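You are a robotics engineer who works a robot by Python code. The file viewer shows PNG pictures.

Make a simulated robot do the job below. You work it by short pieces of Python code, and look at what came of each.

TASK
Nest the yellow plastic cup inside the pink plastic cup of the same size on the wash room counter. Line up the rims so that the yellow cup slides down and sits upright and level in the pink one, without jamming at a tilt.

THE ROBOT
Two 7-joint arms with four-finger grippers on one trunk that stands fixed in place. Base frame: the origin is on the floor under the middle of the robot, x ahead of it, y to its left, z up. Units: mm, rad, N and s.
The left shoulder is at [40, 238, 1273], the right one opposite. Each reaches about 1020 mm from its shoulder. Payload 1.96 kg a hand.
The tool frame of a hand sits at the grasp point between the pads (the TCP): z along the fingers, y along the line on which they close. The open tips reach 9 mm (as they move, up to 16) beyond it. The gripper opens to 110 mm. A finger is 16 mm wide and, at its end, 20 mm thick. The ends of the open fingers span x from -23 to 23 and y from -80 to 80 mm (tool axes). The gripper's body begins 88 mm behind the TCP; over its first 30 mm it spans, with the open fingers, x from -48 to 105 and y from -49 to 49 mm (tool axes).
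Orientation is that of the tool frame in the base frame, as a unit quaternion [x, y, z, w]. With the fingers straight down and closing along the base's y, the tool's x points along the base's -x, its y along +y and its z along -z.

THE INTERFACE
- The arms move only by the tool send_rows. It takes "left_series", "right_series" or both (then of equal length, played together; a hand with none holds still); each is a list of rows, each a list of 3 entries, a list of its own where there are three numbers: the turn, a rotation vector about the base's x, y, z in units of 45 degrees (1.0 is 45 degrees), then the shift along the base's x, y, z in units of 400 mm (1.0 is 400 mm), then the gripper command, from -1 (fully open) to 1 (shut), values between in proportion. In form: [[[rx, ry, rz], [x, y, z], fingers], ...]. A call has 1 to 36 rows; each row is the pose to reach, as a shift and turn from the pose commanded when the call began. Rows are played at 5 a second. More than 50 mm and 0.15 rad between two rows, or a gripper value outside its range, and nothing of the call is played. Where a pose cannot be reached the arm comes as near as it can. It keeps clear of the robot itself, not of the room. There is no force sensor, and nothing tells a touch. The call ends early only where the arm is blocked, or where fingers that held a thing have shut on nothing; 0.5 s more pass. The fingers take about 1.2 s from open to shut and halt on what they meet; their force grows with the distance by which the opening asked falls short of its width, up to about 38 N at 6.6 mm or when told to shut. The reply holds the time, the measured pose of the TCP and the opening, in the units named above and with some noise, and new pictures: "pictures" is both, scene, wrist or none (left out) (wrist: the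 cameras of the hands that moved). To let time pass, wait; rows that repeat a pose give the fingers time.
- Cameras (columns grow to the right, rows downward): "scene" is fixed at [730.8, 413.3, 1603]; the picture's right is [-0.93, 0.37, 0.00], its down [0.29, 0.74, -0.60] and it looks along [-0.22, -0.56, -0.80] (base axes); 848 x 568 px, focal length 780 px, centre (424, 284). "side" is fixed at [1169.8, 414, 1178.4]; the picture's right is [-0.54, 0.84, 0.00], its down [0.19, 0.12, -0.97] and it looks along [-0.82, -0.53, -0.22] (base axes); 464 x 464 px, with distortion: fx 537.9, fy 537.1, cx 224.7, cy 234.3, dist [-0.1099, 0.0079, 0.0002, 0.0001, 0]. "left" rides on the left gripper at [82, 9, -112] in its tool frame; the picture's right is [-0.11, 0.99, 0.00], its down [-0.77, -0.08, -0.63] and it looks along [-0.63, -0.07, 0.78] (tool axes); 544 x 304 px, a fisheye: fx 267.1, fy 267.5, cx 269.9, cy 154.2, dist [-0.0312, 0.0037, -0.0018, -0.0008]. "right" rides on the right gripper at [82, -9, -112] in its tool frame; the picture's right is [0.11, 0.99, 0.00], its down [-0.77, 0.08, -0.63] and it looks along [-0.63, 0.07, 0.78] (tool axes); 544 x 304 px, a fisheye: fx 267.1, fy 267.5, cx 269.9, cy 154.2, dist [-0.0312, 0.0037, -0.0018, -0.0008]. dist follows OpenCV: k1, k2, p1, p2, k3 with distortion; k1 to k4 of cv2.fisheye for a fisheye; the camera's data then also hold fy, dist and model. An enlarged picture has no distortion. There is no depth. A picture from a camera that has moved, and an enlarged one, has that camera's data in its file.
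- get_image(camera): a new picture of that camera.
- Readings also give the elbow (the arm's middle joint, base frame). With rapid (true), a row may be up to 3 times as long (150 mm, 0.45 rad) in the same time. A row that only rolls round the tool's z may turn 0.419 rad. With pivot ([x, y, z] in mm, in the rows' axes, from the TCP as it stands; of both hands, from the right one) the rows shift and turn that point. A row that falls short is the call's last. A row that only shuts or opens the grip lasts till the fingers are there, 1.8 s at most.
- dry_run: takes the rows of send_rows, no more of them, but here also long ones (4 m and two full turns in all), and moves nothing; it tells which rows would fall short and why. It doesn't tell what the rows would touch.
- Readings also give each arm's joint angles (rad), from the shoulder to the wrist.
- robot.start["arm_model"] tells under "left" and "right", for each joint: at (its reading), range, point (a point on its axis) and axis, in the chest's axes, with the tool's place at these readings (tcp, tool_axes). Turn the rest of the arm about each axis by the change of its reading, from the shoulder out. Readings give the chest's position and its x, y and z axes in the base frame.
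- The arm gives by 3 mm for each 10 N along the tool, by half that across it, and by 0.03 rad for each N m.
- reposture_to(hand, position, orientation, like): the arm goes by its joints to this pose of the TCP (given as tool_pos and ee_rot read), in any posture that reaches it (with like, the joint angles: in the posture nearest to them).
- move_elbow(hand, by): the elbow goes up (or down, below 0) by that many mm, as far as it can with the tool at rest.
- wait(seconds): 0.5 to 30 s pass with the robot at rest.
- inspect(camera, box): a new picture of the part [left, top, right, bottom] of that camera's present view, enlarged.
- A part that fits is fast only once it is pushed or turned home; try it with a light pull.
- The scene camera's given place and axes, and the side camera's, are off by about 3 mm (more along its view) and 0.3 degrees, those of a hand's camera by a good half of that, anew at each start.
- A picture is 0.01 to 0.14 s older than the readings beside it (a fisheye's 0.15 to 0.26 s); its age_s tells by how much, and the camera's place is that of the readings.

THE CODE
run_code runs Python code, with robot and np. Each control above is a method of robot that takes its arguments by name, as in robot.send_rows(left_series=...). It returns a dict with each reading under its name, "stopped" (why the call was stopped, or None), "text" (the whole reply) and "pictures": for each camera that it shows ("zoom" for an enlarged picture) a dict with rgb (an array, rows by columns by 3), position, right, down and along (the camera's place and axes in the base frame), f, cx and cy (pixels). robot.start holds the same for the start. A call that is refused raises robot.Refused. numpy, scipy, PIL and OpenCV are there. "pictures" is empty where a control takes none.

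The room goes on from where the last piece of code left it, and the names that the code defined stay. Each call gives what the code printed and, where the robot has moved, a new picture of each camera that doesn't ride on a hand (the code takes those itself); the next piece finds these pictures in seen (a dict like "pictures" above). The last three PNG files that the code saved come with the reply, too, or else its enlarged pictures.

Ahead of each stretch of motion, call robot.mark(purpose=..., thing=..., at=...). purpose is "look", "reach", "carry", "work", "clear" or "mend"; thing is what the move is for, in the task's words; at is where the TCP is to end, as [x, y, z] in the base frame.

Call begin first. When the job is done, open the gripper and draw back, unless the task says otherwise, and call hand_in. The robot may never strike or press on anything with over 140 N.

Request:
begin()

```text
The code runs in /workdir/runs/start0.
time_s: 0.0
left_tool_pos: [494.8, 182.1, 1211.7]
left_ee_rot: [-0.016, 1.0, -0.002, 0.001]
left_grip_width: 109.8
left_joint angles: [1.789, 0.703, -1.395, 1.998, -2.079, 2.234, -2.569]
left_elbow: [388.6, 498.4, 1356.7]
right_tool_pos: [506.9, -146.7, 1161.5]
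right_ee_rot: [-0.014, 1.0, 0.001, 0.0]
right_grip_width: 110.0
right_joint angles: [1.754, 0.634, -1.487, 1.99, -2.059, 2.075, -2.496]
right_elbow: [411.5, -471.0, 1344.6]
chest position: [-0.7, -0.5, 1272.8]
chest axes: [[1.0, 0.0, 0.0], [0.0, 1.0, 0.0], [0.0, 0.0, 1.0]]
at 0 s; pictures: scene, side
```

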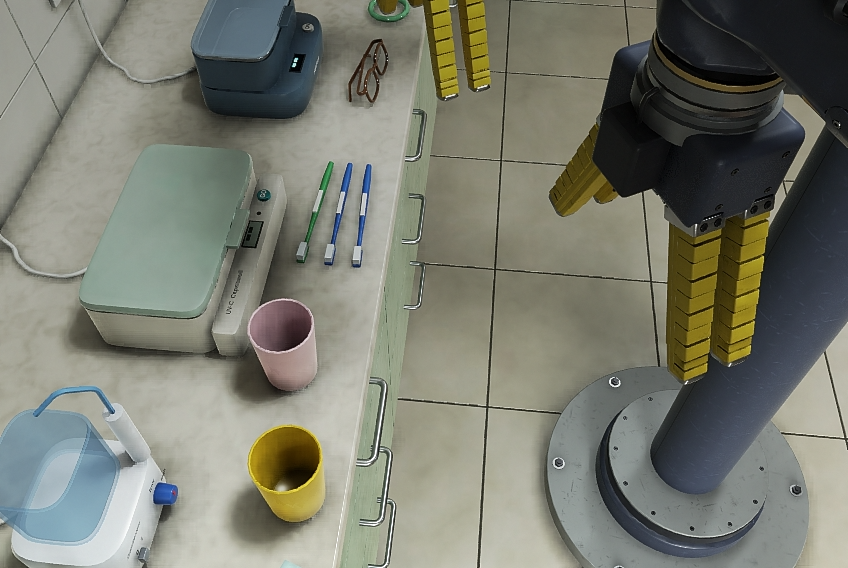

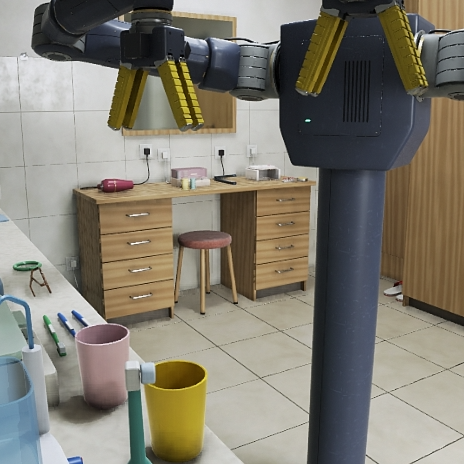

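```python
import json
print(robot.start.keys())
print(robot.start['arm_model'])
from PIL import Image
Z={}
def zoom(cam,box,name):
    r=robot.inspect(camera=cam,box=box)
    p=r['pictures']['zoom']
    Z[name]=p
    Image.fromarray(p['rgb']).save(name+'.png')
    print(name,{k:v for k,v in p.items() if k!='rgb'},p['rgb'].shape)
    return p
zoom('scene',[225,285,345,405],'sp')
zoom('scene',[225,412,345,532],'sy')
zoom('side',[60,305,220,464],'sd')
```

```text
dict_keys(['stopped', 'text', 'time_s', 'left_tool_pos', 'left_ee_rot', 'left_grip_width', 'left_joint angles', 'left_elbow', 'right_tool_pos', 'right_ee_rot', 'right_grip_width', 'right_joint angles', 'right_elbow', 'chest position', 'chest axes', 'pictures', 'arm_model'])
{'left': {'at': [1.78949, 0.70407, -1.39469, 1.99875, -2.07886, 2.23472, -2.56895], 'range': [[-1.15192, 2.96706], [-0.40143, 2.56563], [-2.56563, 2.56563], [0.03491, 2.51327], [-2.86234, 2.86234], [-2.86234, 2.86234], [-3.00197, 3.00197]], 'point': [[40.0, 161.1, 0.0], [40.0, 238.3, 0.0], [138.8, 324.2, 22.0], [388.6, 499.9, 83.4], [443.5, 404.5, 116.0], [495.5, 182.3, 165.7], [495.4, 182.3, 110.7]], 'axis': [[0.0, -1.0, 0.0], [-0.217, 0.0, 0.9762], [-0.7441, -0.6473, -0.1654], [0.3244, -0.1335, -0.9365], [-0.2226, 0.9514, -0.2128], [0.4475, 0.742, 0.4991], [0.0006, 0.0011, 1.0]], 'slides': [False, False, False, False, False, False, False], 'tcp': [495.3, 182.1, -62.1], 'tool_axes': [[-0.9996, -0.0299, 0.0006], [-0.0299, 0.9996, -0.0011], [-0.0006, -0.0011, -1.0]]}, 'right': {'at': [1.75353, 0.6339, -1.48754, 1.9902, -2.05896, 2.07502, -2.49565], 'range': [[-1.15192, 2.96706], [-0.40143, 2.56563], [-2.56563, 2.56563], [0.03491, 2.51327], [-2.86234, 2.86234], [-2.86234, 2.86234], [-3.00197, 3.00197]], 'point': [[40.0, -161.1, 0.0], [40.0, -238.3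, 0.0], [145.2, -316.9, 19.4], [409.3, -473.9, 71.0], [462.2, -373.8, 90.4], [507.4, -146.2, 116.8], [507.3, -146.1, 61.8]], 'axis': [[0.0, -1.0, 0.0], [0.1817, 0.0, -0.9834], [0.7923, -0.5923, 0.1464], [-0.2295, -0.067, 0.971], [0.1936, 0.9745, 0.113], [-0.5394, 0.6783, -0.499], [-0.0009, 0.0011, -1.0]], 'slides': [False, False, False, False, False, False, False], 'tcp': [507.2, -146.0, -111.1], 'tool_axes': [[-0.9997, -0.026, 0.0008], [-0.026, 0.9997, 0.0011], [-0.0009, 0.0011, -1.0]]}}
sp {'position': array([ 730.8,  413.3, 1603. ]), 'right': array([-0.9296,  0.3687,  0.    ]), 'down': array([ 0.2941,  0.7415, -0.603 ]), 'along': array([-0.2223, -0.5606, -0.7977]), 'f': 3693.3, 'cx': 1081.9, 'cy': -4.7, 'age_s': 0.042} (568, 848, 3)
sy {'position': array([ 730.8,  413.3, 1603. ]), 'right': array([-0.9296,  0.3687,  0.    ]), 'down': array([ 0.2941,  0.7415, -0.603 ]), 'along': array([-0.2223, -0.5606, -0.7977]), 'f': 3693.3, 'cx': 1081.9, 'cy': -605.9, 'age_s': 0.042} (568, 848, 3)
sd {'position': array([1169.8,  414. , 1178.4]), 'right': array([-0.543 ,  0.8397,  0.    ]), 'down': array([ 0.1874,  0.1212, -0.9748]), 'along': array([-0.8186, -0.5293, -0.2231]), 'f': 1497.9, 'cx': 475.3, 'cy': -197.7, 'age_s': 0.033} (464, 464, 3)
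at 0 s; pictures: sp.png, sy.png, sd.png
```

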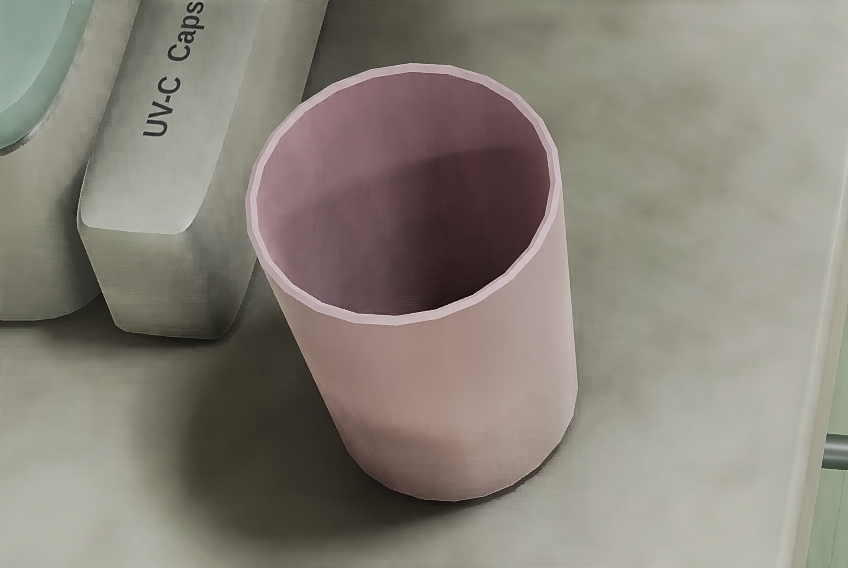

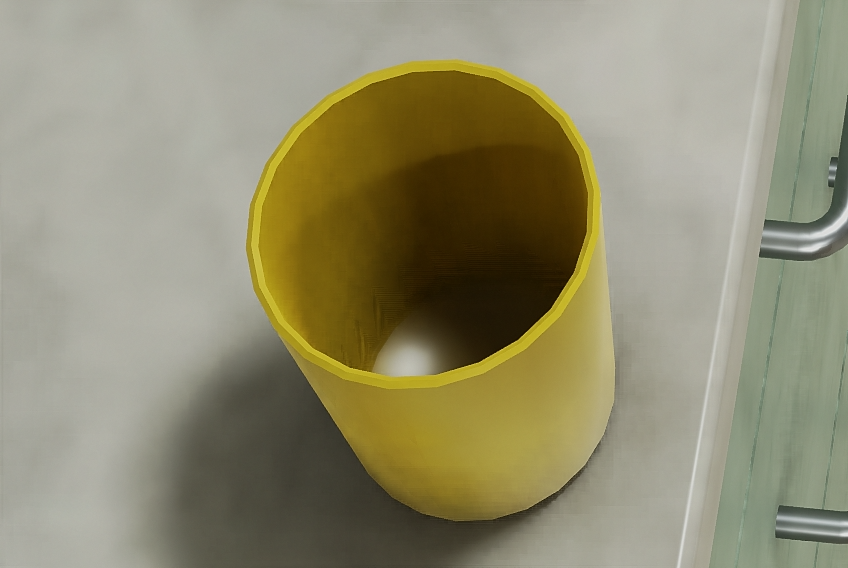

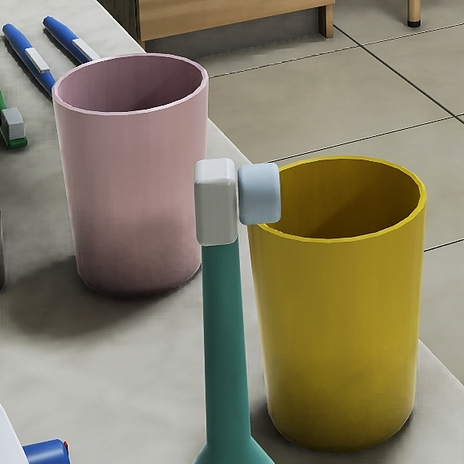

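```python
zoom('side',[55,315,155,415],'dp')
zoom('side',[118,352,230,464],'dy')
r=robot.get_image(camera='left'); p=r['pictures']['left']; Z['l0']=p
print({k:v for k,v in p.items() if k!='rgb'})
Image.fromarray(p['rgb']).resize((1088,608),Image.LANCZOS).save('l0.png')
```

```text
dp {'position': array([1169.8,  414. , 1178.4]), 'right': array([-0.543 ,  0.8397,  0.    ]), 'down': array([ 0.1874,  0.1212, -0.9748]), 'along': array([-0.8186, -0.5293, -0.2231]), 'f': 2394.5, 'cx': 774.8, 'cy': -361.4, 'age_s': 0.033} (464, 464, 3)
dy {'position': array([1169.8,  414. , 1178.4]), 'right': array([-0.543 ,  0.8397,  0.    ]), 'down': array([ 0.1874,  0.1212, -0.9748]), 'along': array([-0.8186, -0.5293, -0.2231]), 'f': 2123.8, 'cx': 437.3, 'cy': -467.9, 'age_s': 0.033} (464, 464, 3)
{'position': array([ 412.8,  187.4, 1322.5]), 'right': array([ 0.0763,  0.997 , -0.001 ]), 'down': array([ 0.7746, -0.0586,  0.6298]), 'along': array([ 0.6278, -0.0488, -0.7767]), 'f': 267.1, 'cx': 269.9, 'cy': 154.2, 'fy': 267.5, 'dist': array([-0.0312,  0.0037, -0.0018, -0.0008]), 'model': 'fisheye', 'age_s': 0.169}
at 0 s; pictures: dp.png, dy.png, l0.png
```

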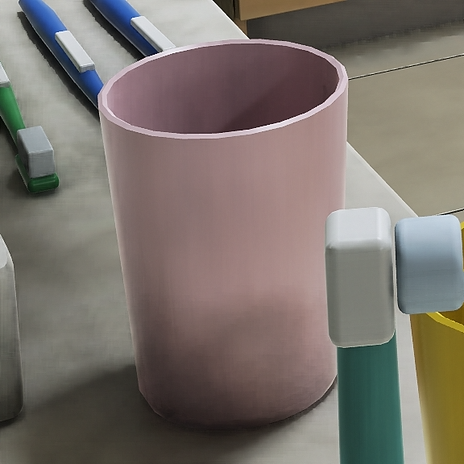

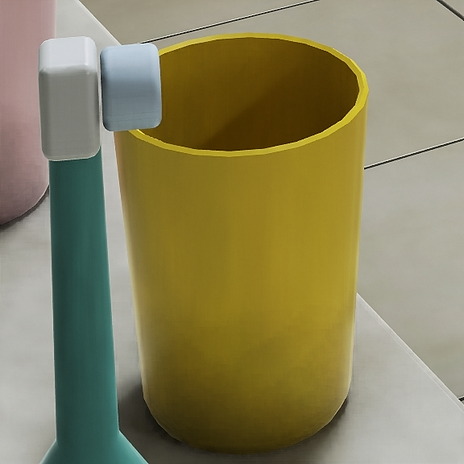

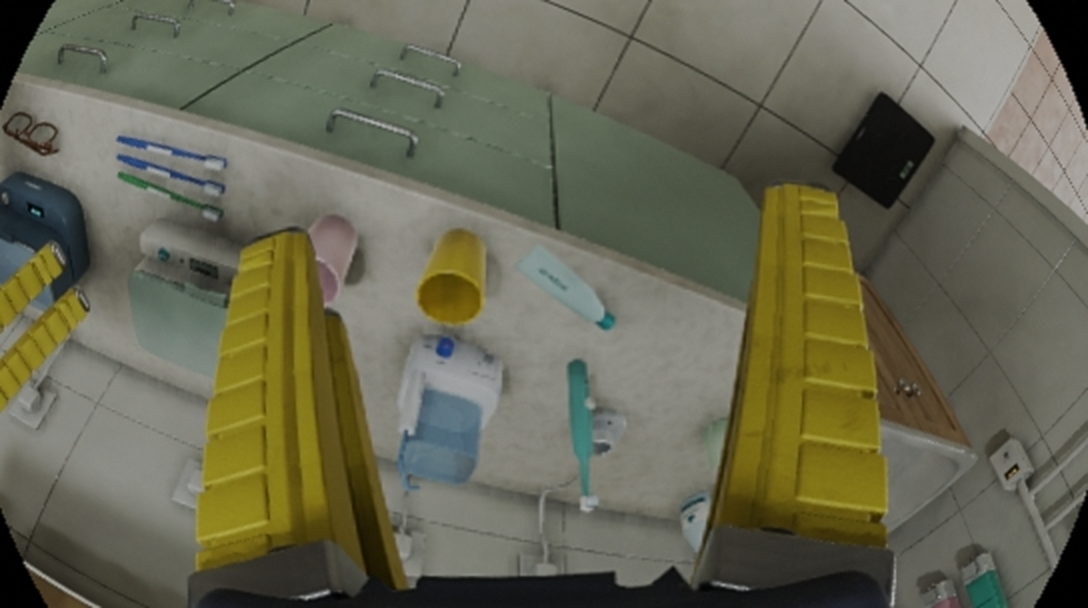

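```python
import cv2
from scipy.optimize import least_squares
from scipy.spatial.transform import Rotation as Rot
def proj(p,X):
    X=np.atleast_2d(X)-p['position']
    c=np.stack([X@p['right'],X@p['down'],X@p['along']],1)
    if p.get('model')=='fisheye':
        a=c[:,:2]/c[:,2:]; r=np.linalg.norm(a,axis=1); th=np.arctan(r); k=p['dist']
        td=th*(1+k[0]*th**2+k[1]*th**4+k[2]*th**6+k[3]*th**8)
        a=a*(td/np.maximum(r,1e-9))[:,None]
        return a*[p['f'],p['fy']]+[p['cx'],p['cy']]
    return c[:,:2]/c[:,2:]*p['f']+[p['cx'],p['cy']]
def ray(p,uv):
    d=p['along']+p['right']*(uv[0]-p['cx'])/p['f']+p['down']*(uv[1]-p['cy'])/p['f']
    return d/np.linalg.norm(d)
def onz(p,uv,z):
    d=ray(p,uv); return p['position']+d*(z-p['position'][2])/d[2]
def circ(c,r,n=720,ax=(0,0,1)):
    ax=np.array(ax,float); ax/=np.linalg.norm(ax)
    u=np.cross([0,1,0],ax); u/=np.linalg.norm(u); v=np.cross(ax,u)
    t=np.linspace(0,2*np.pi,n,endpoint=False)
    return np.array(c)+r*(np.cos(t)[:,None]*u+np.sin(t)[:,None]*v)
def cres(p,c,r,pts,ax=(0,0,1)):
    P=proj(p,circ(c,r,360,ax)).astype(np.float32)
    return np.array([cv2.pointPolygonTest(P,(float(a),float(b)),True) for a,b in pts])
def cres(p,c,r,pts,ax=(0,0,1)):
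    P=proj(p,circ(c,r,720,ax)); T=np.roll(P,-1,0)-np.roll(P,1,0); T/=np.linalg.norm(T,axis=1)[:,None]
    N=np.stack([T[:,1],-T[:,0]],1)
    pts=np.array(pts,float)
    i=np.argmin(((pts[:,None]-P[None])**2).sum(2),1)
    return ((pts-P[i])*N[i]).sum(1)
rim={'sp':[(246,200),(253,166),(273,132),(302,104),(335,83),(373,69),(413,63),(454,66),(490,76),(521,95),(543,120),(558,150),(562,181),(557,216),(540,249),(512,280),(477,303),(437,319),(393,325),(352,323),(313,311),(281,290),(259,262),(247,231)],
'dp':[(98,100),(348,76),(250,39),(200,138),(130,66),(320,52),(120,124),(300,121),(175,47),(255,133)],
'sy':[(247,245),(253,201),(269,161),(295,124),(330,95),(371,73),(415,61),(460,60),(501,69),(540,90),(570,119),(591,155),(601,196),(598,240),(583,282),(556,321),(521,353),(479,376),(433,388),(386,388),(342,376),(304,354),(273,324),(254,286)],
'dy':[(368,88),(250,33),(230,156),(180,40),(320,43),(170,149),(300,146),(345,124),(355,63),(135,135)]}
base={'sp':[(355,468),(386,489),(419,499),(455,501),(492,495),(525,478),(552,455),(570,425)],
'dp':[(160,414),(200,427),(240,429),(290,417),(320,399)],
'sy':[(396,500),(425,514),(458,521),(495,519),(530,507),(562,487),(589,459),(607,428)],
'dy':[(160,426),(200,449),(245,453),(290,444),(330,421),(345,400)]}
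def f(x):
    px,py,yx,yy,zt,rt,zb,rb=x
    o=[]
    for k in rim:
        c=(px,py) if k[1]=='p' else (yx,yy)
        s=750/Z[k]['f']
        o+=list(s*cres(Z[k],(*c,zt),rt,rim[k])); o+=list(s*cres(Z[k],(*c,zb),rb,base[k]))
    return o
print(onz(Z['sp'],(404,194),950),onz(Z['sy'],(424,224),950))
s=least_squares(f,[*onz(Z['sp'],(404,194),950)[:2],*onz(Z['sy'],(424,224),950)[:2],950,37,850,30],diff_step=1e-5)
print(s.x.round(1),np.std(s.fun)); print(np.round(s.fun,1))
```

```text
[702.5994427  -49.52853955 950.        ] [737.36241509  91.65532196 950.        ]
[699.1 -92.  736.5  62.3 888.7  36.9 790.6  28.2] 1.8000527856662623
[-0.7 -1.1 -1.2 -1.1 -1.2 -1.1 -1.  -0.8 -0.7 -0.3  0.3  0.7  1.1  1.1
  1.4  1.4  1.4  1.2  1.2  0.8  0.4 -0.  -0.2 -0.6 -2.  -0.1  1.2  1.8
  1.7  1.8  1.3  0.6  4.3 -4.1  1.3 -1.4  3.7  0.1  0.8 -3.2  2.  -2.4
  1.9  0.3 -1.3 -2.7 -4.  -1.  -1.2 -1.3 -1.5 -1.3 -1.2 -1.1 -0.7 -0.3
  0.5  1.1  1.5  1.7  2.   2.1  2.1  1.8  1.6  1.4  1.2  1.1  0.7 -0.1
 -0.6 -1.   0.2  1.   1.6  2.1  2.1  1.7  1.  -4.2  1.1 -0.9  1.3 -0.6
  0.5 -2.2 -3.1 -2.3  1.7  3.1  1.1 -0.  -1.4 -3.9 -5.8]
at 0 s; pictures: none, as the robot has not moved
```

```python
zoom('left',[145,95,265,170],'l1')
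r=robot.get_image(camera='right'); p=r['pictures']['right']; Z['r0']=p
Image.fromarray(p['rgb']).resize((1088,608),Image.LANCZOS).save('r0.png')
print(proj(p,[[699,-92,889],[736,62,889],[699,-92,790],[736,62,790]]))
```

```text
l1 {'position': array([ 412.8,  187.4, 1322.5]), 'right': array([ 0.0763,  0.997 , -0.001 ]), 'down': array([ 0.7746, -0.0586,  0.6298]), 'along': array([ 0.6278, -0.0488, -0.7767]), 'f': 1085.3, 'cx': 563.6, 'cy': 370.4, 'age_s': 0.169} (544, 544, 3)
[[286.49658315 141.16537252]
 [358.7544937  164.92996634]
 [284.13290876 113.26002922]
 [347.83766469 136.26854148]]
at 0 s; pictures: l1.png, r0.png
```

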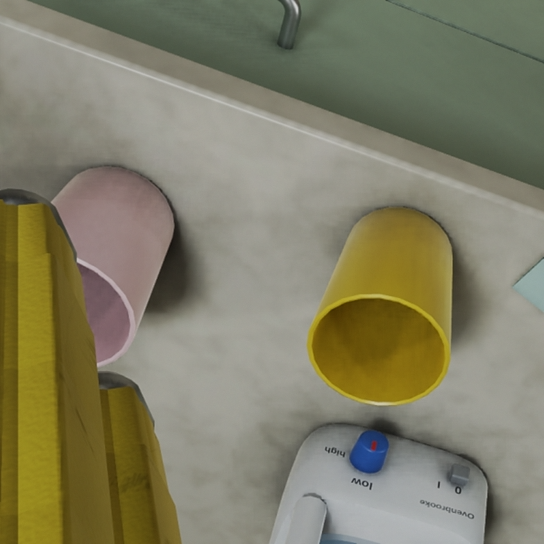

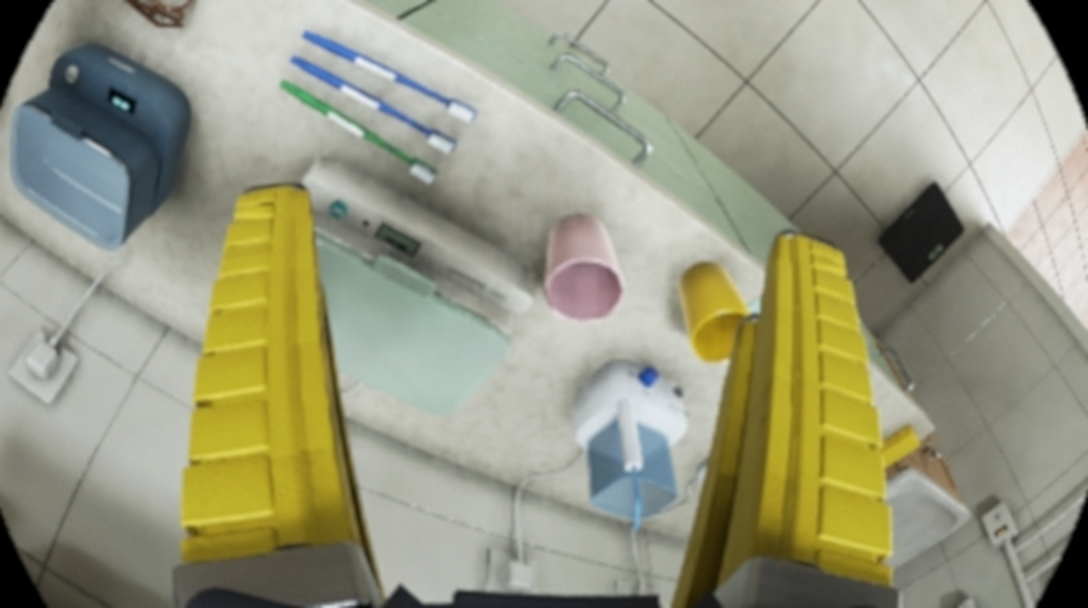

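```python
zoom('left',[190,102,262,174],'ly')
zoom('right',[255,98,327,170],'rp')
zoom('left',[130,95,202,167],'lp')
```

```text
ly {'position': array([ 412.8,  187.4, 1322.5]), 'right': array([ 0.0763,  0.997 , -0.001 ]), 'down': array([ 0.7746, -0.0586,  0.6298]), 'along': array([ 0.6278, -0.0488, -0.7767]), 'f': 1913.8, 'cx': 600.9, 'cy': 394.3, 'age_s': 0.169} (544, 544, 3)
rp {'position': array([ 425.1, -158.1, 1273.6]), 'right': array([-0.1328,  0.9911, -0.0012]), 'down': array([0.7715, 0.1042, 0.6277]), 'along': array([ 0.6222,  0.0824, -0.7785]), 'f': 1959.1, 'cx': 110.8, 'cy': 425.9, 'age_s': 0.208} (544, 544, 3)
lp {'position': array([ 412.8,  187.4, 1322.5]), 'right': array([ 0.0763,  0.997 , -0.001 ]), 'down': array([ 0.7746, -0.0586,  0.6298]), 'along': array([ 0.6278, -0.0488, -0.7767]), 'f': 1622.2, 'cx': 966.4, 'cy': 432.6, 'age_s': 0.169} (544, 544, 3)
at 0 s; pictures: ly.png, rp.png, lp.png
```

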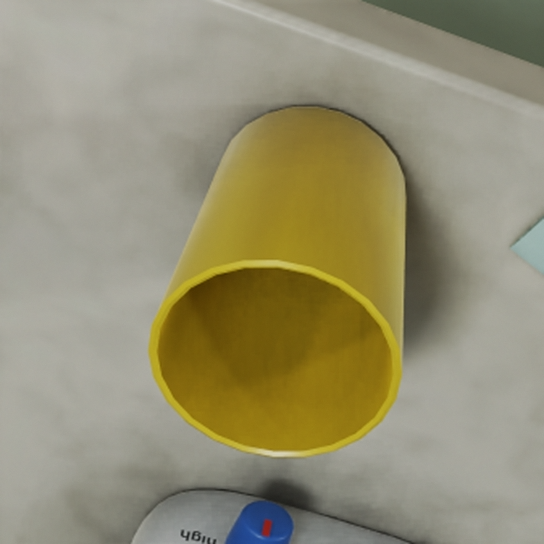

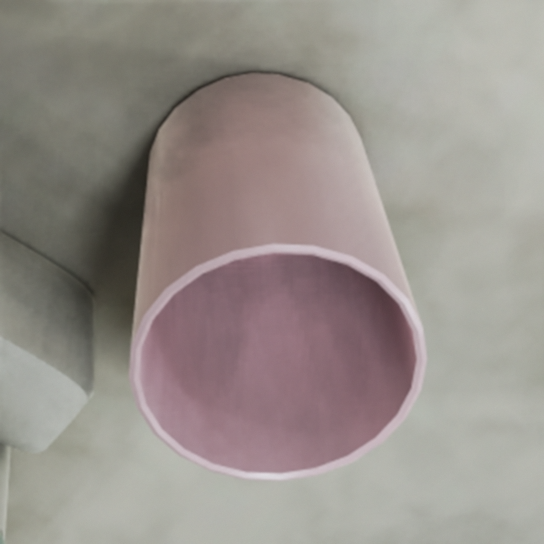

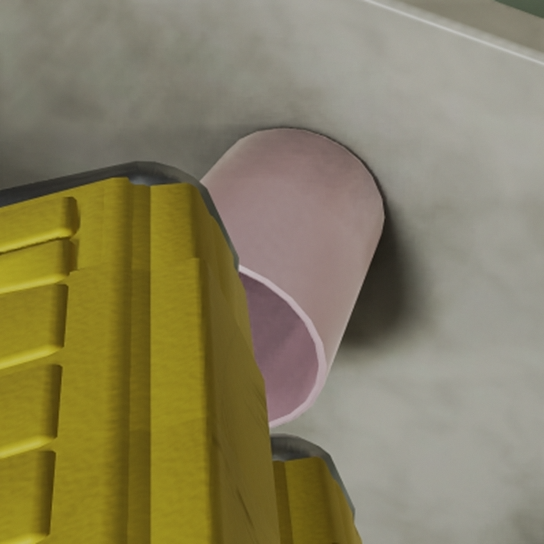

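```python
rim.update({'ly':[(149,349),(155,321),(171,297),(196,277),(226,265),(262,260),(298,263),(332,275),(362,294),(386,320),(400,347),(403,376),(394,403),(374,427),(348,445),(316,455),(281,458),(246,454),(212,441),(182,421),(161,394)],
'rp':[(130,368),(138,328),(158,298),(190,270),(230,251),(275,243),(320,247),(362,262),(396,288),(419,320),(427,358),(419,395),(398,428),(366,455),(325,473),(278,480),(232,476),(190,461),(157,436),(137,403)],
'lp':[(240,265),(270,280),(298,302),(318,332),(327,364),(322,392),(304,414),(275,428)]})
base.update({'ly':[(231,143),(250,123),(275,110),(302,106),(330,109),(357,119),(381,136),(398,158)],
'rp':[(160,128),(178,105),(205,85),(240,73),(275,73),(308,82),(337,101),(356,126)],
'lp':[(243,138),(268,129),(296,128),(325,136),(351,152),(372,175),(383,202)]})
cams='sdlr'
def adj(p,e):
    q=dict(p); R=Rot.from_rotvec(e[3:]).as_matrix()
    q['position']=p['position']+e[:3]
    for k in('right','down','along'): q[k]=R@p[k]
    return q
def f(x):
    px,py,yx,yy,zt,rt,zb,rb=x[:8]
    E=x[8:].reshape(4,6)
    o=[]
    for k in rim:
        i=cams.index(k[0]); sc=np.array([2,2,2,.0035,.0035,.0035])*(1 if i<2 else .65)
        p=adj(Z[k],E[i]*sc)
        c=(px,py) if k[1]=='p' else (yx,yy)
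        o+=list(cres(p,(*c,zt),rt,rim[k])/1.5); o+=list(cres(p,(*c,zb),rb,base[k])/2.5)
    return np.r_[o,E.ravel()]
def jac(f,h=0.02):
    def J(x):
        f0=f(x); return np.stack([(f(x+h*e)-f(x-h*e))/(2*h) for e in np.eye(len(x))],1)
    return J
s=least_squares(f,np.r_[699,-92,736,62,889,37,790,29,np.zeros(24)],jac=jac(f),max_nfev=15)
print(s.x[:8].round(1),np.std(s.fun)); print(s.x[8:].reshape(4,6).round(2)); print(np.round(s.fun,1))
print(np.sqrt(np.diag(np.linalg.inv(s.jac.T@s.jac)))[:8].round(2))
```

```text
[704.5 -80.6 741.3  70.5 893.9  36.  800.   29.3] 0.5755345422428177
[[ 1.07 -0.92 -1.07  2.65 -0.37  0.65]
 [ 0.07  0.18 -0.16 -0.9   0.34 -0.01]
 [-0.54  0.52  1.05  0.88  0.01  0.17]
 [-0.21 -0.04 -0.24 -0.4   0.14  0.01]]
[ 0.2 -0.4 -0.2  0.2 -0.1 -0.2 -0.4 -0.3 -1.1 -1.  -0.4 -0.6 -0.3 -0.8
 -0.3 -0.1  0.3  0.   0.5 -0.3 -0.8 -1.  -0.5 -0.5 -2.  -0.4  0.6  0.9
  0.3  0.5  0.1 -0.   0.1  0.2 -0.4  0.1  0.6  1.3  0.8 -0.6 -1.1 -0.3
  0.4 -0.1 -0.9 -1.  -0.5 -0.   0.5  0.3 -0.1  0.4  0.2 -0.   0.1  0.2
  0.8  1.   0.7  0.1 -0.1 -0.1  0.  -0.4 -0.7 -0.5  0.1  0.9  1.3  0.2
  0.1 -0.8 -0.1  0.1  0.3  0.7  0.6  0.4 -0.2  0.1 -0.  -0.1 -1.7 -0.1
  0.1 -0.3  0.3  0.3  0.1  0.4 -0.4 -0.3 -0.   0.   0.1  0.2  0.6  1.
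  0.7  0.4 -0.  -0.6 -0.3 -0.1  0.1 -0.5 -0.4  0.6  1.5  1.   1.   0.5
 -0.5 -0.7 -1.2 -0.5 -0.2  0.1  0.   0.2  0.3  0.3  0.1 -0.2  0.3 -0.1
  0.3 -0.3 -0.8 -0.7  0.1  0.6  1.3  0.4 -0.2 -0.2 -0.4 -0.6 -0.3  0.3
  0.3  0.  -0.1  0.5 -0.4 -0.1 -0.2 -0.3  0.2  0.1 -0.1 -0.6  0.  -0.4
 -0.9  0.  -0.1 -0.2 -0.1 -0.2 -0.1  0.3  0.1  0.1  0.3  0.4  0.5  1.1
 -0.9 -1.1  2.6 -0.4  0.7  0.1  0.2 -0.2 -0.9  0.3 -0.  -0.5  0.5  1.
  0.9  0.   0.2 -0.2 -0.  -0.2 -0.4  0.1  0. ]
[1.09 1.17 1.07 1.   1.46 0.09 1.71 0.27]
at 0 s; pictures: none, as the robot has not moved
```

```python
zoom('side',[280,0,440,130],'fl')
zoom('side',[85,20,225,150],'fr')
zoom('scene',[530,100,800,400],'fs')
```

```text
fl {'position': array([1169.8,  414. , 1178.4]), 'right': array([-0.543 ,  0.8397,  0.    ]), 'down': array([ 0.1874,  0.1212, -0.9748]), 'along': array([-0.8186, -0.5293, -0.2231]), 'f': 1477.8, 'cx': -152.8, 'cy': 691.2, 'age_s': 0.033} (464, 464, 3)
fr {'position': array([1169.8,  414. , 1178.4]), 'right': array([-0.543 ,  0.8397,  0.    ]), 'down': array([ 0.1874,  0.1212, -0.9748]), 'along': array([-0.8186, -0.5293, -0.2231]), 'f': 1736.5, 'cx': 463.0, 'cy': 724.4, 'age_s': 0.033} (464, 464, 3)
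fs {'position': array([ 730.8,  413.3, 1603. ]), 'right': array([-0.9296,  0.3687,  0.    ]), 'down': array([ 0.2941,  0.7415, -0.603 ]), 'along': array([-0.2223, -0.5606, -0.7977]), 'f': 1477.3, 'cx': 45.2, 'cy': 348.4, 'age_s': 0.042} (568, 848, 3)
at 0 s; pictures: fl.png, fr.png, fs.png
```

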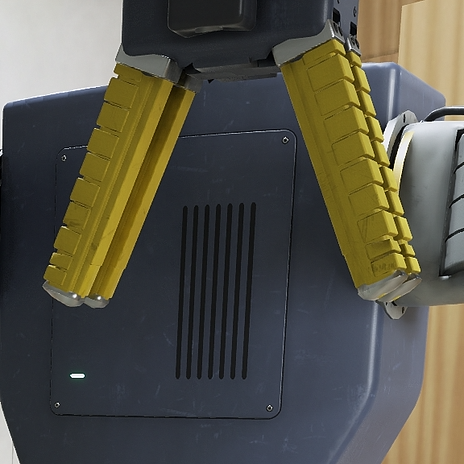

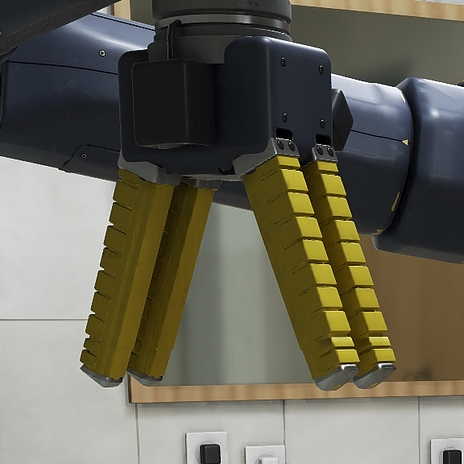

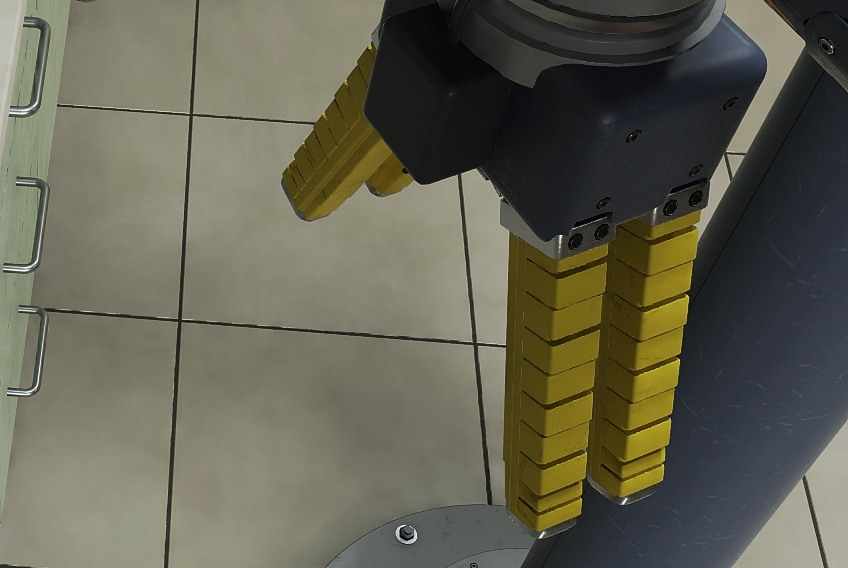

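```python
X0=s.x.copy(); E=X0[8:].reshape(4,6)*np.array([2,2,2,.0035,.0035,.0035])*np.array([1,1,.65,.65])[:,None]
def A(k): return adj(Z[k],E[cams.index(k[0])])
pk=X0[:2]; ye=X0[2:4]; zt=X0[4]
for k,c,pts in [('sy',ye,[(259,245),(588,197),(433,376),(458,71),(280,318),(564,127)]),('sp',pk,[(257,200),(550,181),(413,72),(394,315)])]:
    print(k,[round(np.linalg.norm(onz(A(k),q,zt)[:2]-c),1) for q in pts])
def sil(k,c,uv):
    p=A(k); d=ray(p,uv); o=p['position']; t=((c-o[:2])@d[:2])/(d[:2]@d[:2]); X=o+t*d
    return round(np.linalg.norm(X[:2]-c),1),round(X[2],1)
print([sil('dy',ye,q) for q in [(368,92),(363,168),(357,292),(352,375),(122,205),(133,300),(143,392)]])
print([sil('dp',pk,q) for q in [(99,105),(116,230),(138,380),(347,140)]])
def onx(p,uv,x):
    d=ray(p,uv); return p['position']+d*(x-p['position'][0])/d[0]
p=adj(Z['fl'],E[1])
for q in [(281,72),(358,290),(175,85),(88,295)]: print((onx(p,q,495+20)-robot.start['left_tool_pos']).round(1))
def tri(obs):
    M=np.zeros((3,3)); b=np.zeros(3)
    for p,uv in obs:
        d=ray(p,uv); P=np.eye(3)-np.outer(d,d); M+=P; b+=P@p['position']
    return np.linalg.solve(M,b)
S0=robot.start['pictures']
print('flosser handle top',tri([(adj(S0['scene'],E[0]),(112,411)),(adj(S0['side'],E[1]),(28,350))]))
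# helpers
cur={'p':np.array(robot.start['left_tool_pos']),'R':Rot.from_quat(robot.start['left_ee_rot'])}
def g(w): return 1-2*w/110
def rows(P,Rs,W):
    return [[list(map(float,(R*cur['R'].inv()).as_rotvec()/(np.pi/4))),list(map(float,(np.array(p)-cur['p'])/400)),float(g(w))] for p,R,w in zip(P,Rs,W)]
Rd=Rot.from_quat([0,1,0,0])
print(robot.dry_run(left_series=rows([[741,70,980],[741,70,890],[741,70,1005],[704,-81,1005],[704,-81,915]],[Rd]*5,[110]*5))['text'])
```

```text
sy [np.float64(33.6), np.float64(33.3), np.float64(33.6), np.float64(33.5), np.float64(34.2), np.float64(33.7)]
sp [np.float64(33.5), np.float64(33.3), np.float64(33.6), np.float64(33.1)]
[(np.float64(36.0), np.float64(892.8)), (np.float64(34.4), np.float64(869.3)), (np.float64(32.3), np.float64(830.0)), (np.float64(30.5), np.float64(803.1)), (np.float64(33.8), np.float64(861.8)), (np.float64(31.7), np.float64(831.7)), (np.float64(29.8), np.float64(801.8))]
[(np.float64(35.7), np.float64(892.7)), (np.float64(33.4), np.float64(852.8)), (np.float64(30.0), np.float64(803.4)), (np.float64(34.8), np.float64(873.8))]
[20.2 25.8 82.7]
[20.2 63.9 -6.6]
[ 20.2 -20.6  81.9]
[ 20.2 -58.4  -5.8]
flosser handle top [8.74673734e+02 3.90139048e-01 9.59609067e+02]
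every row is in reach
at 0 s; pictures: scene, side
```

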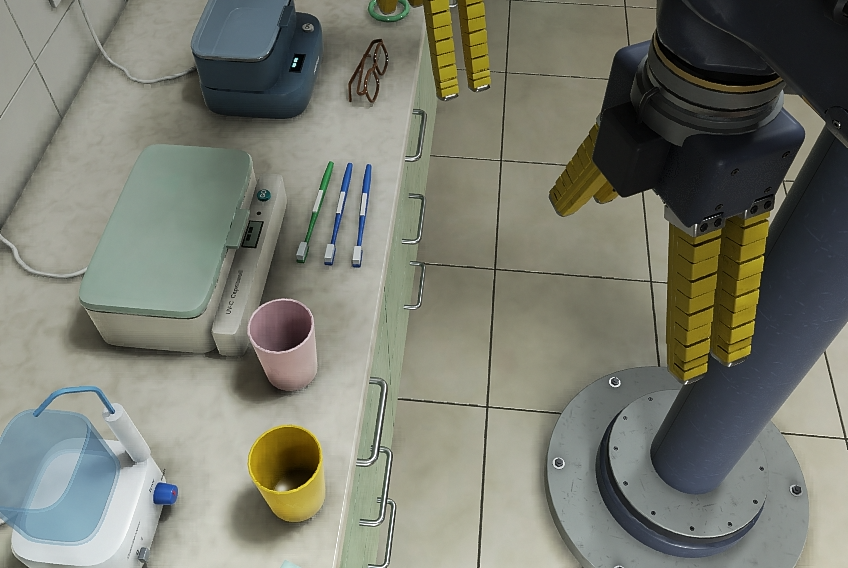

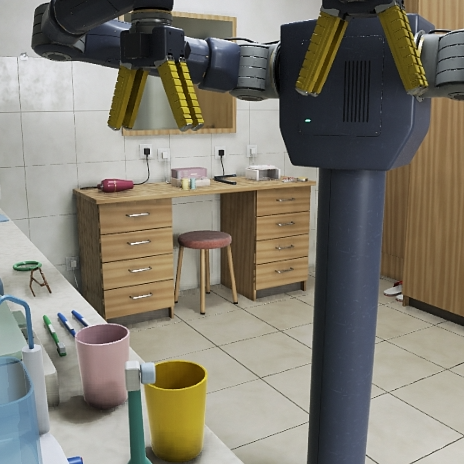

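```python
from scipy.spatial.transform import Slerp
def ease(n):
    t=np.arange(1,n+1)/n; return (1-np.cos(np.pi*t))/2
def bez(C,n):
    C=np.array(C,float); T=np.linspace(0,1,400); P=np.repeat(C[None],400,0)
    while P.shape[1]>1: P=P[:,:-1]*(1-T)[:,None,None]+P[:,1:]*T[:,None,None]
    P=P[:,0]; L=np.r_[0,np.cumsum(np.linalg.norm(np.diff(P,axis=0),axis=1))]
    return np.stack([np.interp(ease(n)*L[-1],L,P[:,i]) for i in range(3)],1)
cur['w']=110
def go(P,R=None,w=None,pictures='none'):
    n=len(P); R=cur['R'] if R is None else R
    Rs=Slerp([0,1],Rot.concatenate([cur['R'],R]))(np.clip(ease(n),0,1))
    W=[cur['w']]*n if w is None else (list(w) if np.ndim(w) else list(cur['w']+(w-cur['w'])*ease(n)))
    r=robot.send_rows(left_series=rows(P,[Rs[i] for i in range(n)],W),pictures=pictures)
    cur.update(p=np.array(P[-1],float),R=R,w=W[-1])
    print(r['stopped'],{k:r[k] for k in r if k.startswith('left') or k=='time_s'})
    return r
T=np.array([741.3,70.5,945])
robot.mark(purpose='reach',thing='yellow plastic cup',at=[741.3,70.5,890])
r=go(bez([cur['p'],[680,98,1150],[741.3,70.5,1060],T],16),Rd)
p=robot.get_image(camera='left')['pictures']['left']; Z['l2']=p
Image.fromarray(p['rgb']).resize((1088,608),Image.LANCZOS).save('l2.png')
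for c in (ye,pk):
    P=proj(p,np.r_[circ([*c,zt],36),circ([*c,800],30)]); print(P.min(0),P.max(0))
```

```text
None {'time_s': 3.7, 'left_tool_pos': [740.8, 70.9, 943.9], 'left_ee_rot': [0.003, 1.0, 0.0, -0.001], 'left_grip_width': 109.8, 'left_joint angles': [1.422, 0.183, -1.557, 0.956, -2.236, 1.784, -2.923], 'left_elbow': [475.0, 284.9, 1208.9], "left joints allow a turn about the tool's z of": [0.175, -6.109]}
[218.16419425  28.1033293 ] [324.07731169 142.66964781]
[47.34754467 24.05401273] [150.56311416 126.3229492 ]
at 4 s; pictures: scene, side, l2.png
```

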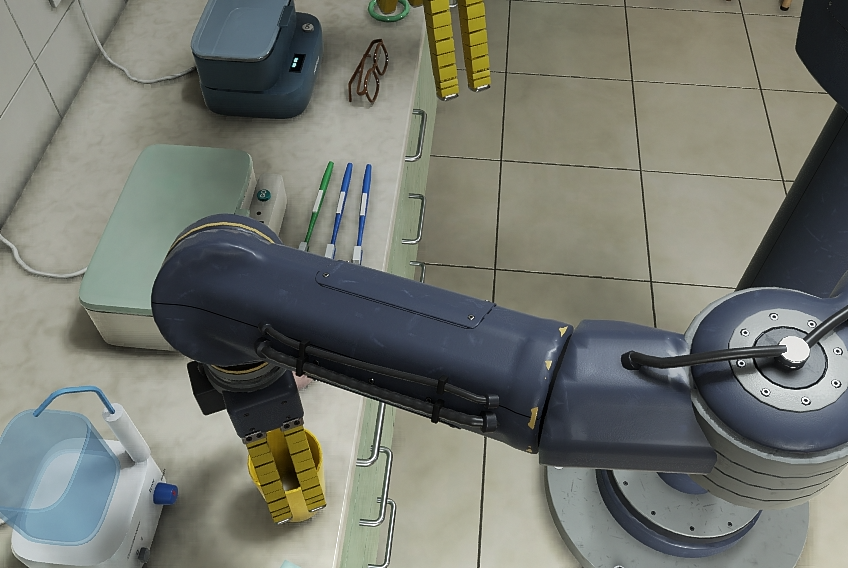

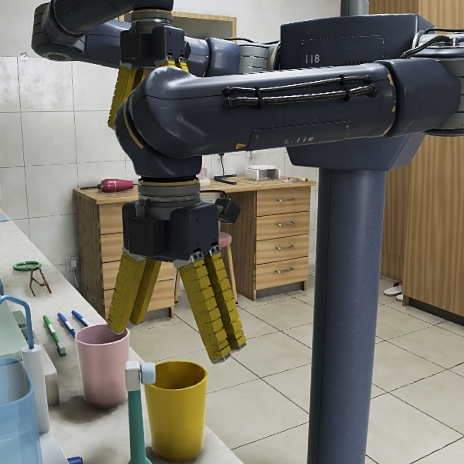

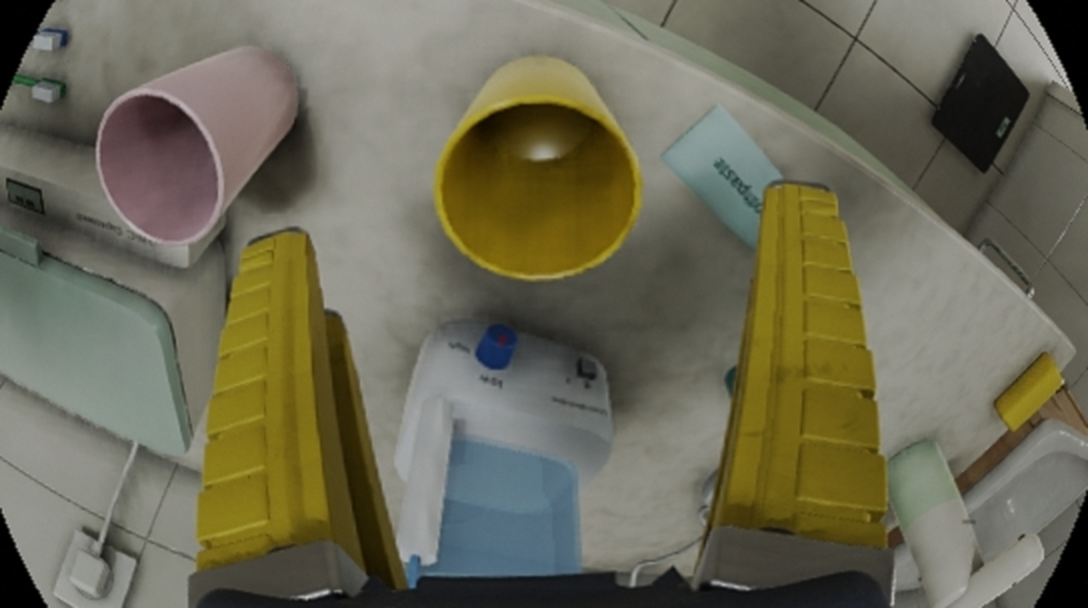

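```python
zoom('left',[205,20,335,150],'ly2')
zoom('left',[40,12,160,132],'lp2')
```

```text
ly2 {'position': array([ 659.1,   78.8, 1054.8]), 'right': array([1.126e-01, 9.936e-01, 9.000e-04]), 'down': array([ 0.7738, -0.0883,  0.6274]), 'along': array([ 0.6234, -0.07  , -0.7787]), 'f': 985.0, 'cx': 271.6, 'cy': 559.3, 'age_s': 0.169} (544, 544, 3)
lp2 {'position': array([ 659.1,   78.8, 1054.8]), 'right': array([1.126e-01, 9.936e-01, 9.000e-04]), 'down': array([ 0.7738, -0.0883,  0.6274]), 'along': array([ 0.6234, -0.07  , -0.7787]), 'f': 527.8, 'cx': 776.0, 'cy': 535.0, 'age_s': 0.169} (544, 544, 3)
at 4 s; pictures: ly2.png, lp2.png
```

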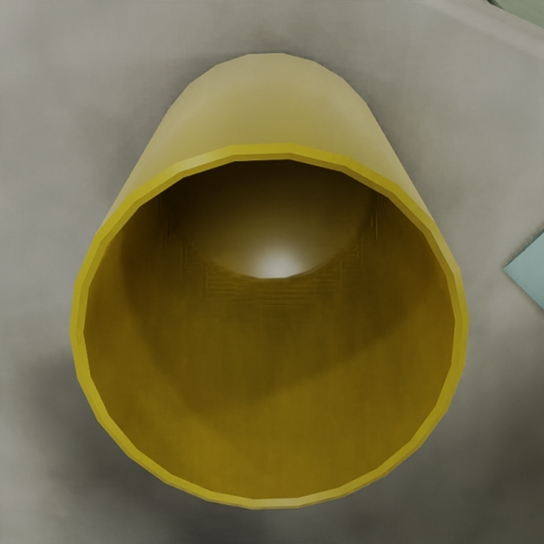

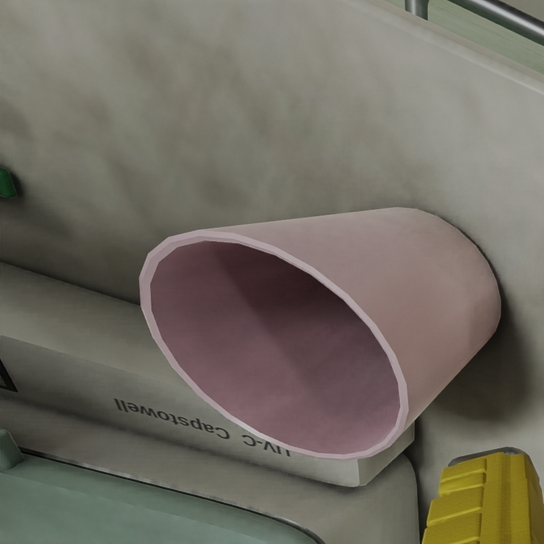

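```python
rim.update({'ly2':[(70,333),(76,282),(97,233),(132,190),(179,160),(234,144),(291,143),(347,156),(397,185),(435,223),(460,270),(469,321),(465,370),(447,415),(418,450),(383,479),(343,498),(299,508),(254,509),(209,502),(167,485),(129,457),(98,422),(77,380)],
'lp2':[(139,276),(148,253),(169,236),(201,230),(239,234),(280,250),(320,273),(355,303),(383,335),(401,368),(408,398),(407,423),(395,443),(375,455),(348,459),(315,457),(279,447),(242,428),(207,403),(176,373),(154,340),(141,306)]})
base.update({'ly2':[(192,82),(217,64),(248,54),(282,53),(315,61),(343,78),(365,102)],
'lp2':[(410,208),(432,213),(455,226),(476,247),(492,271),(500,296),(500,318)]})
def f(x):
    px,py,yx,yy,zt,rt,zb,rb=x[:8]
    E=x[8:32].reshape(4,6); e2=x[32:38]
    o=[]
    for k in rim:
        i=cams.index(k[0]); sc=np.array([2,2,2,.0035,.0035,.0035])*(1 if i<2 else .65)
        p=adj(Z[k],E[i]*sc+(e2*np.array([.5,.5,.5,.002,.002,.002]) if k[-1]=='2' else 0))
        c=(px,py) if k[1]=='p' else (yx,yy)
        o+=list(cres(p,(*c,zt),rt,rim[k])/1.5); o+=list(cres(p,(*c,zb),rb,base[k])/2.5)
    return np.r_[o,x[8:]]
s=least_squares(f,np.r_[X0,np.zeros(6)],jac=jac(f),max_nfev=15)
print(s.x[:8].round(1),np.std(s.fun)); print(s.x[8:].reshape(5,6).round(2))
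print(np.sqrt(np.diag(np.linalg.inv(s.jac.T@s.jac)))[:8].round(2))
for k,c in (('ly2',ye),('lp2',pk)):
    ff=lambda x:np.r_[cres(Z[k],x,s.x[5],rim[k]),cres(Z[k],x-[0,0,s.x[4]-s.x[6]],s.x[7],base[k])]
    q=least_squares(ff,np.r_[c,zt],jac=jac(ff)); print(k,q.x.round(1),q.fun.std())
```

```text
[703.9 -80.3 741.   70.6 894.   36.  800.4  29.5] 0.6007671136543752
[[ 1.18 -0.99 -1.08  2.72 -0.47  0.04]
 [-0.11 -0.11 -0.38 -1.04  0.4  -0.34]
 [-0.25  0.61  1.19  0.69  0.56  0.38]
 [-0.45  0.11 -0.24 -0.29  0.28  0.12]
 [ 0.85  0.25  0.46 -1.18 -0.92  2.63]]
[0.98 1.   0.95 0.91 1.13 0.07 1.31 0.22]
ly2 [740.7  69.3 892.3] 0.7842226946889929
lp2 [702.6 -81.6 891.7] 0.7791599172284746
at 4 s; pictures: none, as the robot has not moved
```

```python
G=np.array([741.2,69.8,888.5])
robot.mark(purpose='reach',thing='yellow plastic cup',at=G.tolist())
P=bez([cur['p'],G],6)
r=go(np.r_[P,[G,G]],w=[110,107,102,96,91,86,76,67])
p=robot.get_image(camera='left')['pictures']['left']; Z['l3']=p
Image.fromarray(p['rgb']).resize((1088,608),Image.LANCZOS).save('l3.png')
zoom('side',[90,290,264,464],'dy3')
```

```text
None {'time_s': 6.1, 'left_tool_pos': [741.6, 69.3, 887.5], 'left_ee_rot': [0.002, 1.0, 0.002, 0.001], 'left_grip_width': 67.1, 'left_joint angles': [1.349, 0.155, -1.567, 0.892, -2.243, 1.691, -2.911], 'left_elbow': [472.1, 273.1, 1176.4], "left joints allow a turn about the tool's z of": [0.175, -6.109]}
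dy3 {'position': array([1169.8,  414. , 1178.4]), 'right': array([-0.543 ,  0.8397,  0.    ]), 'down': array([ 0.1874,  0.1212, -0.9748]), 'along': array([-0.8186, -0.5293, -0.2231]), 'f': 1381.4, 'cx': 358.4, 'cy': -143.7, 'age_s': 0.043} (464, 464, 3)
at 6 s; pictures: scene, side, l3.png, dy3.png
```

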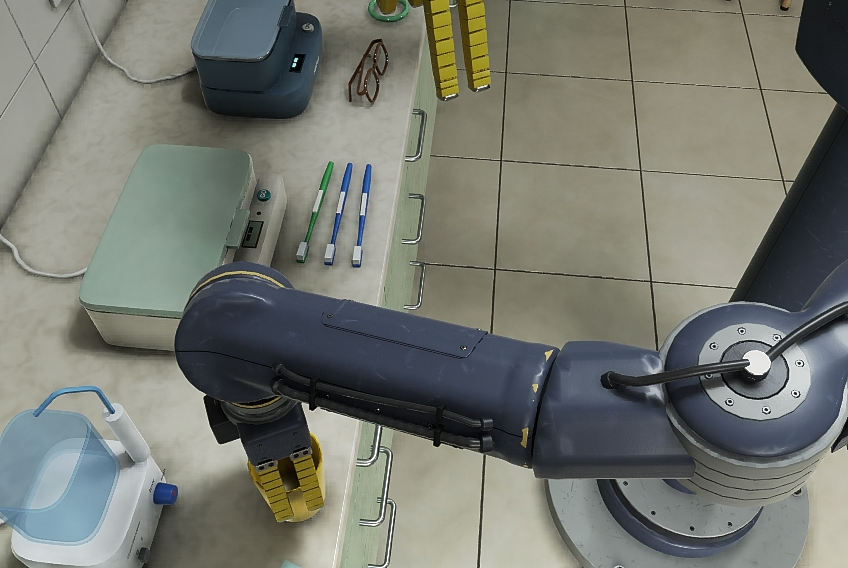

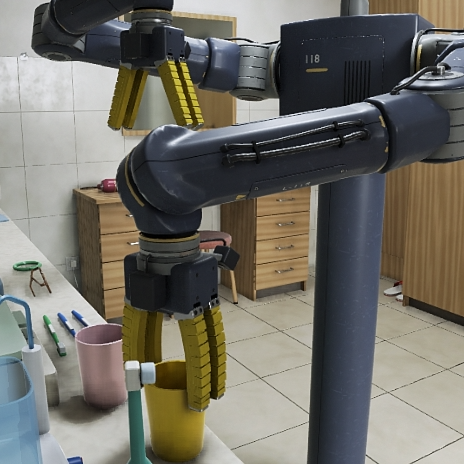

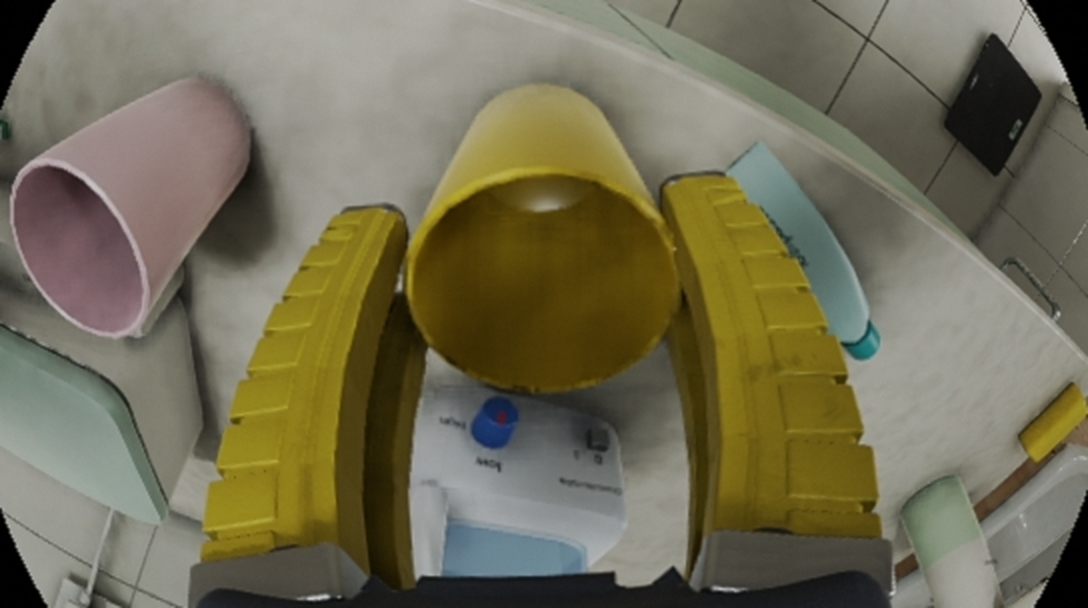

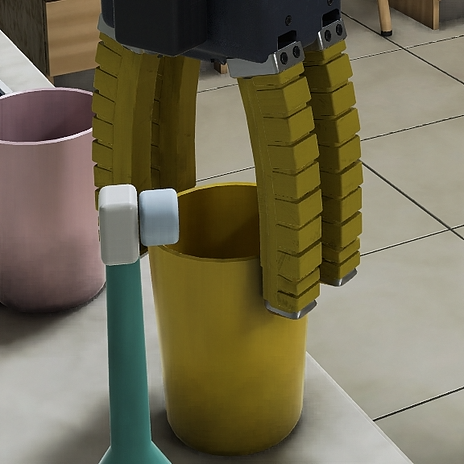

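```python
r=go([G],w=[59])
zoom('left',[180,30,360,210],'ly4')
zoom('side',[90,290,264,464],'dy4')
```

```text
None {'time_s': 6.9, 'left_tool_pos': [741.6, 69.5, 887.3], 'left_ee_rot': [0.002, 1.0, 0.002, 0.001], 'left_grip_width': 62.4, 'left_joint angles': [1.347, 0.155, -1.567, 0.892, -2.243, 1.691, -2.911], 'left_elbow': [472.1, 273.1, 1176.4], "left joints allow a turn about the tool's z of": [0.175, -6.109]}
ly4 {'position': array([659.5,  77.9, 998.8]), 'right': array([0.112 , 0.9937, 0.0053]), 'down': array([ 0.7703, -0.0901,  0.6312]), 'along': array([ 0.6278, -0.0666, -0.7755]), 'f': 707.6, 'cx': 271.4, 'cy': 380.8, 'age_s': 0.178} (544, 544, 3)
dy4 {'position': array([1169.8,  414. , 1178.4]), 'right': array([-0.543 ,  0.8397,  0.    ]), 'down': array([ 0.1874,  0.1212, -0.9748]), 'along': array([-0.8186, -0.5293, -0.2231]), 'f': 1381.4, 'cx': 358.4, 'cy': -143.7, 'age_s': 0.043} (464, 464, 3)
at 7 s; pictures: scene, side, ly4.png, dy4.png
```

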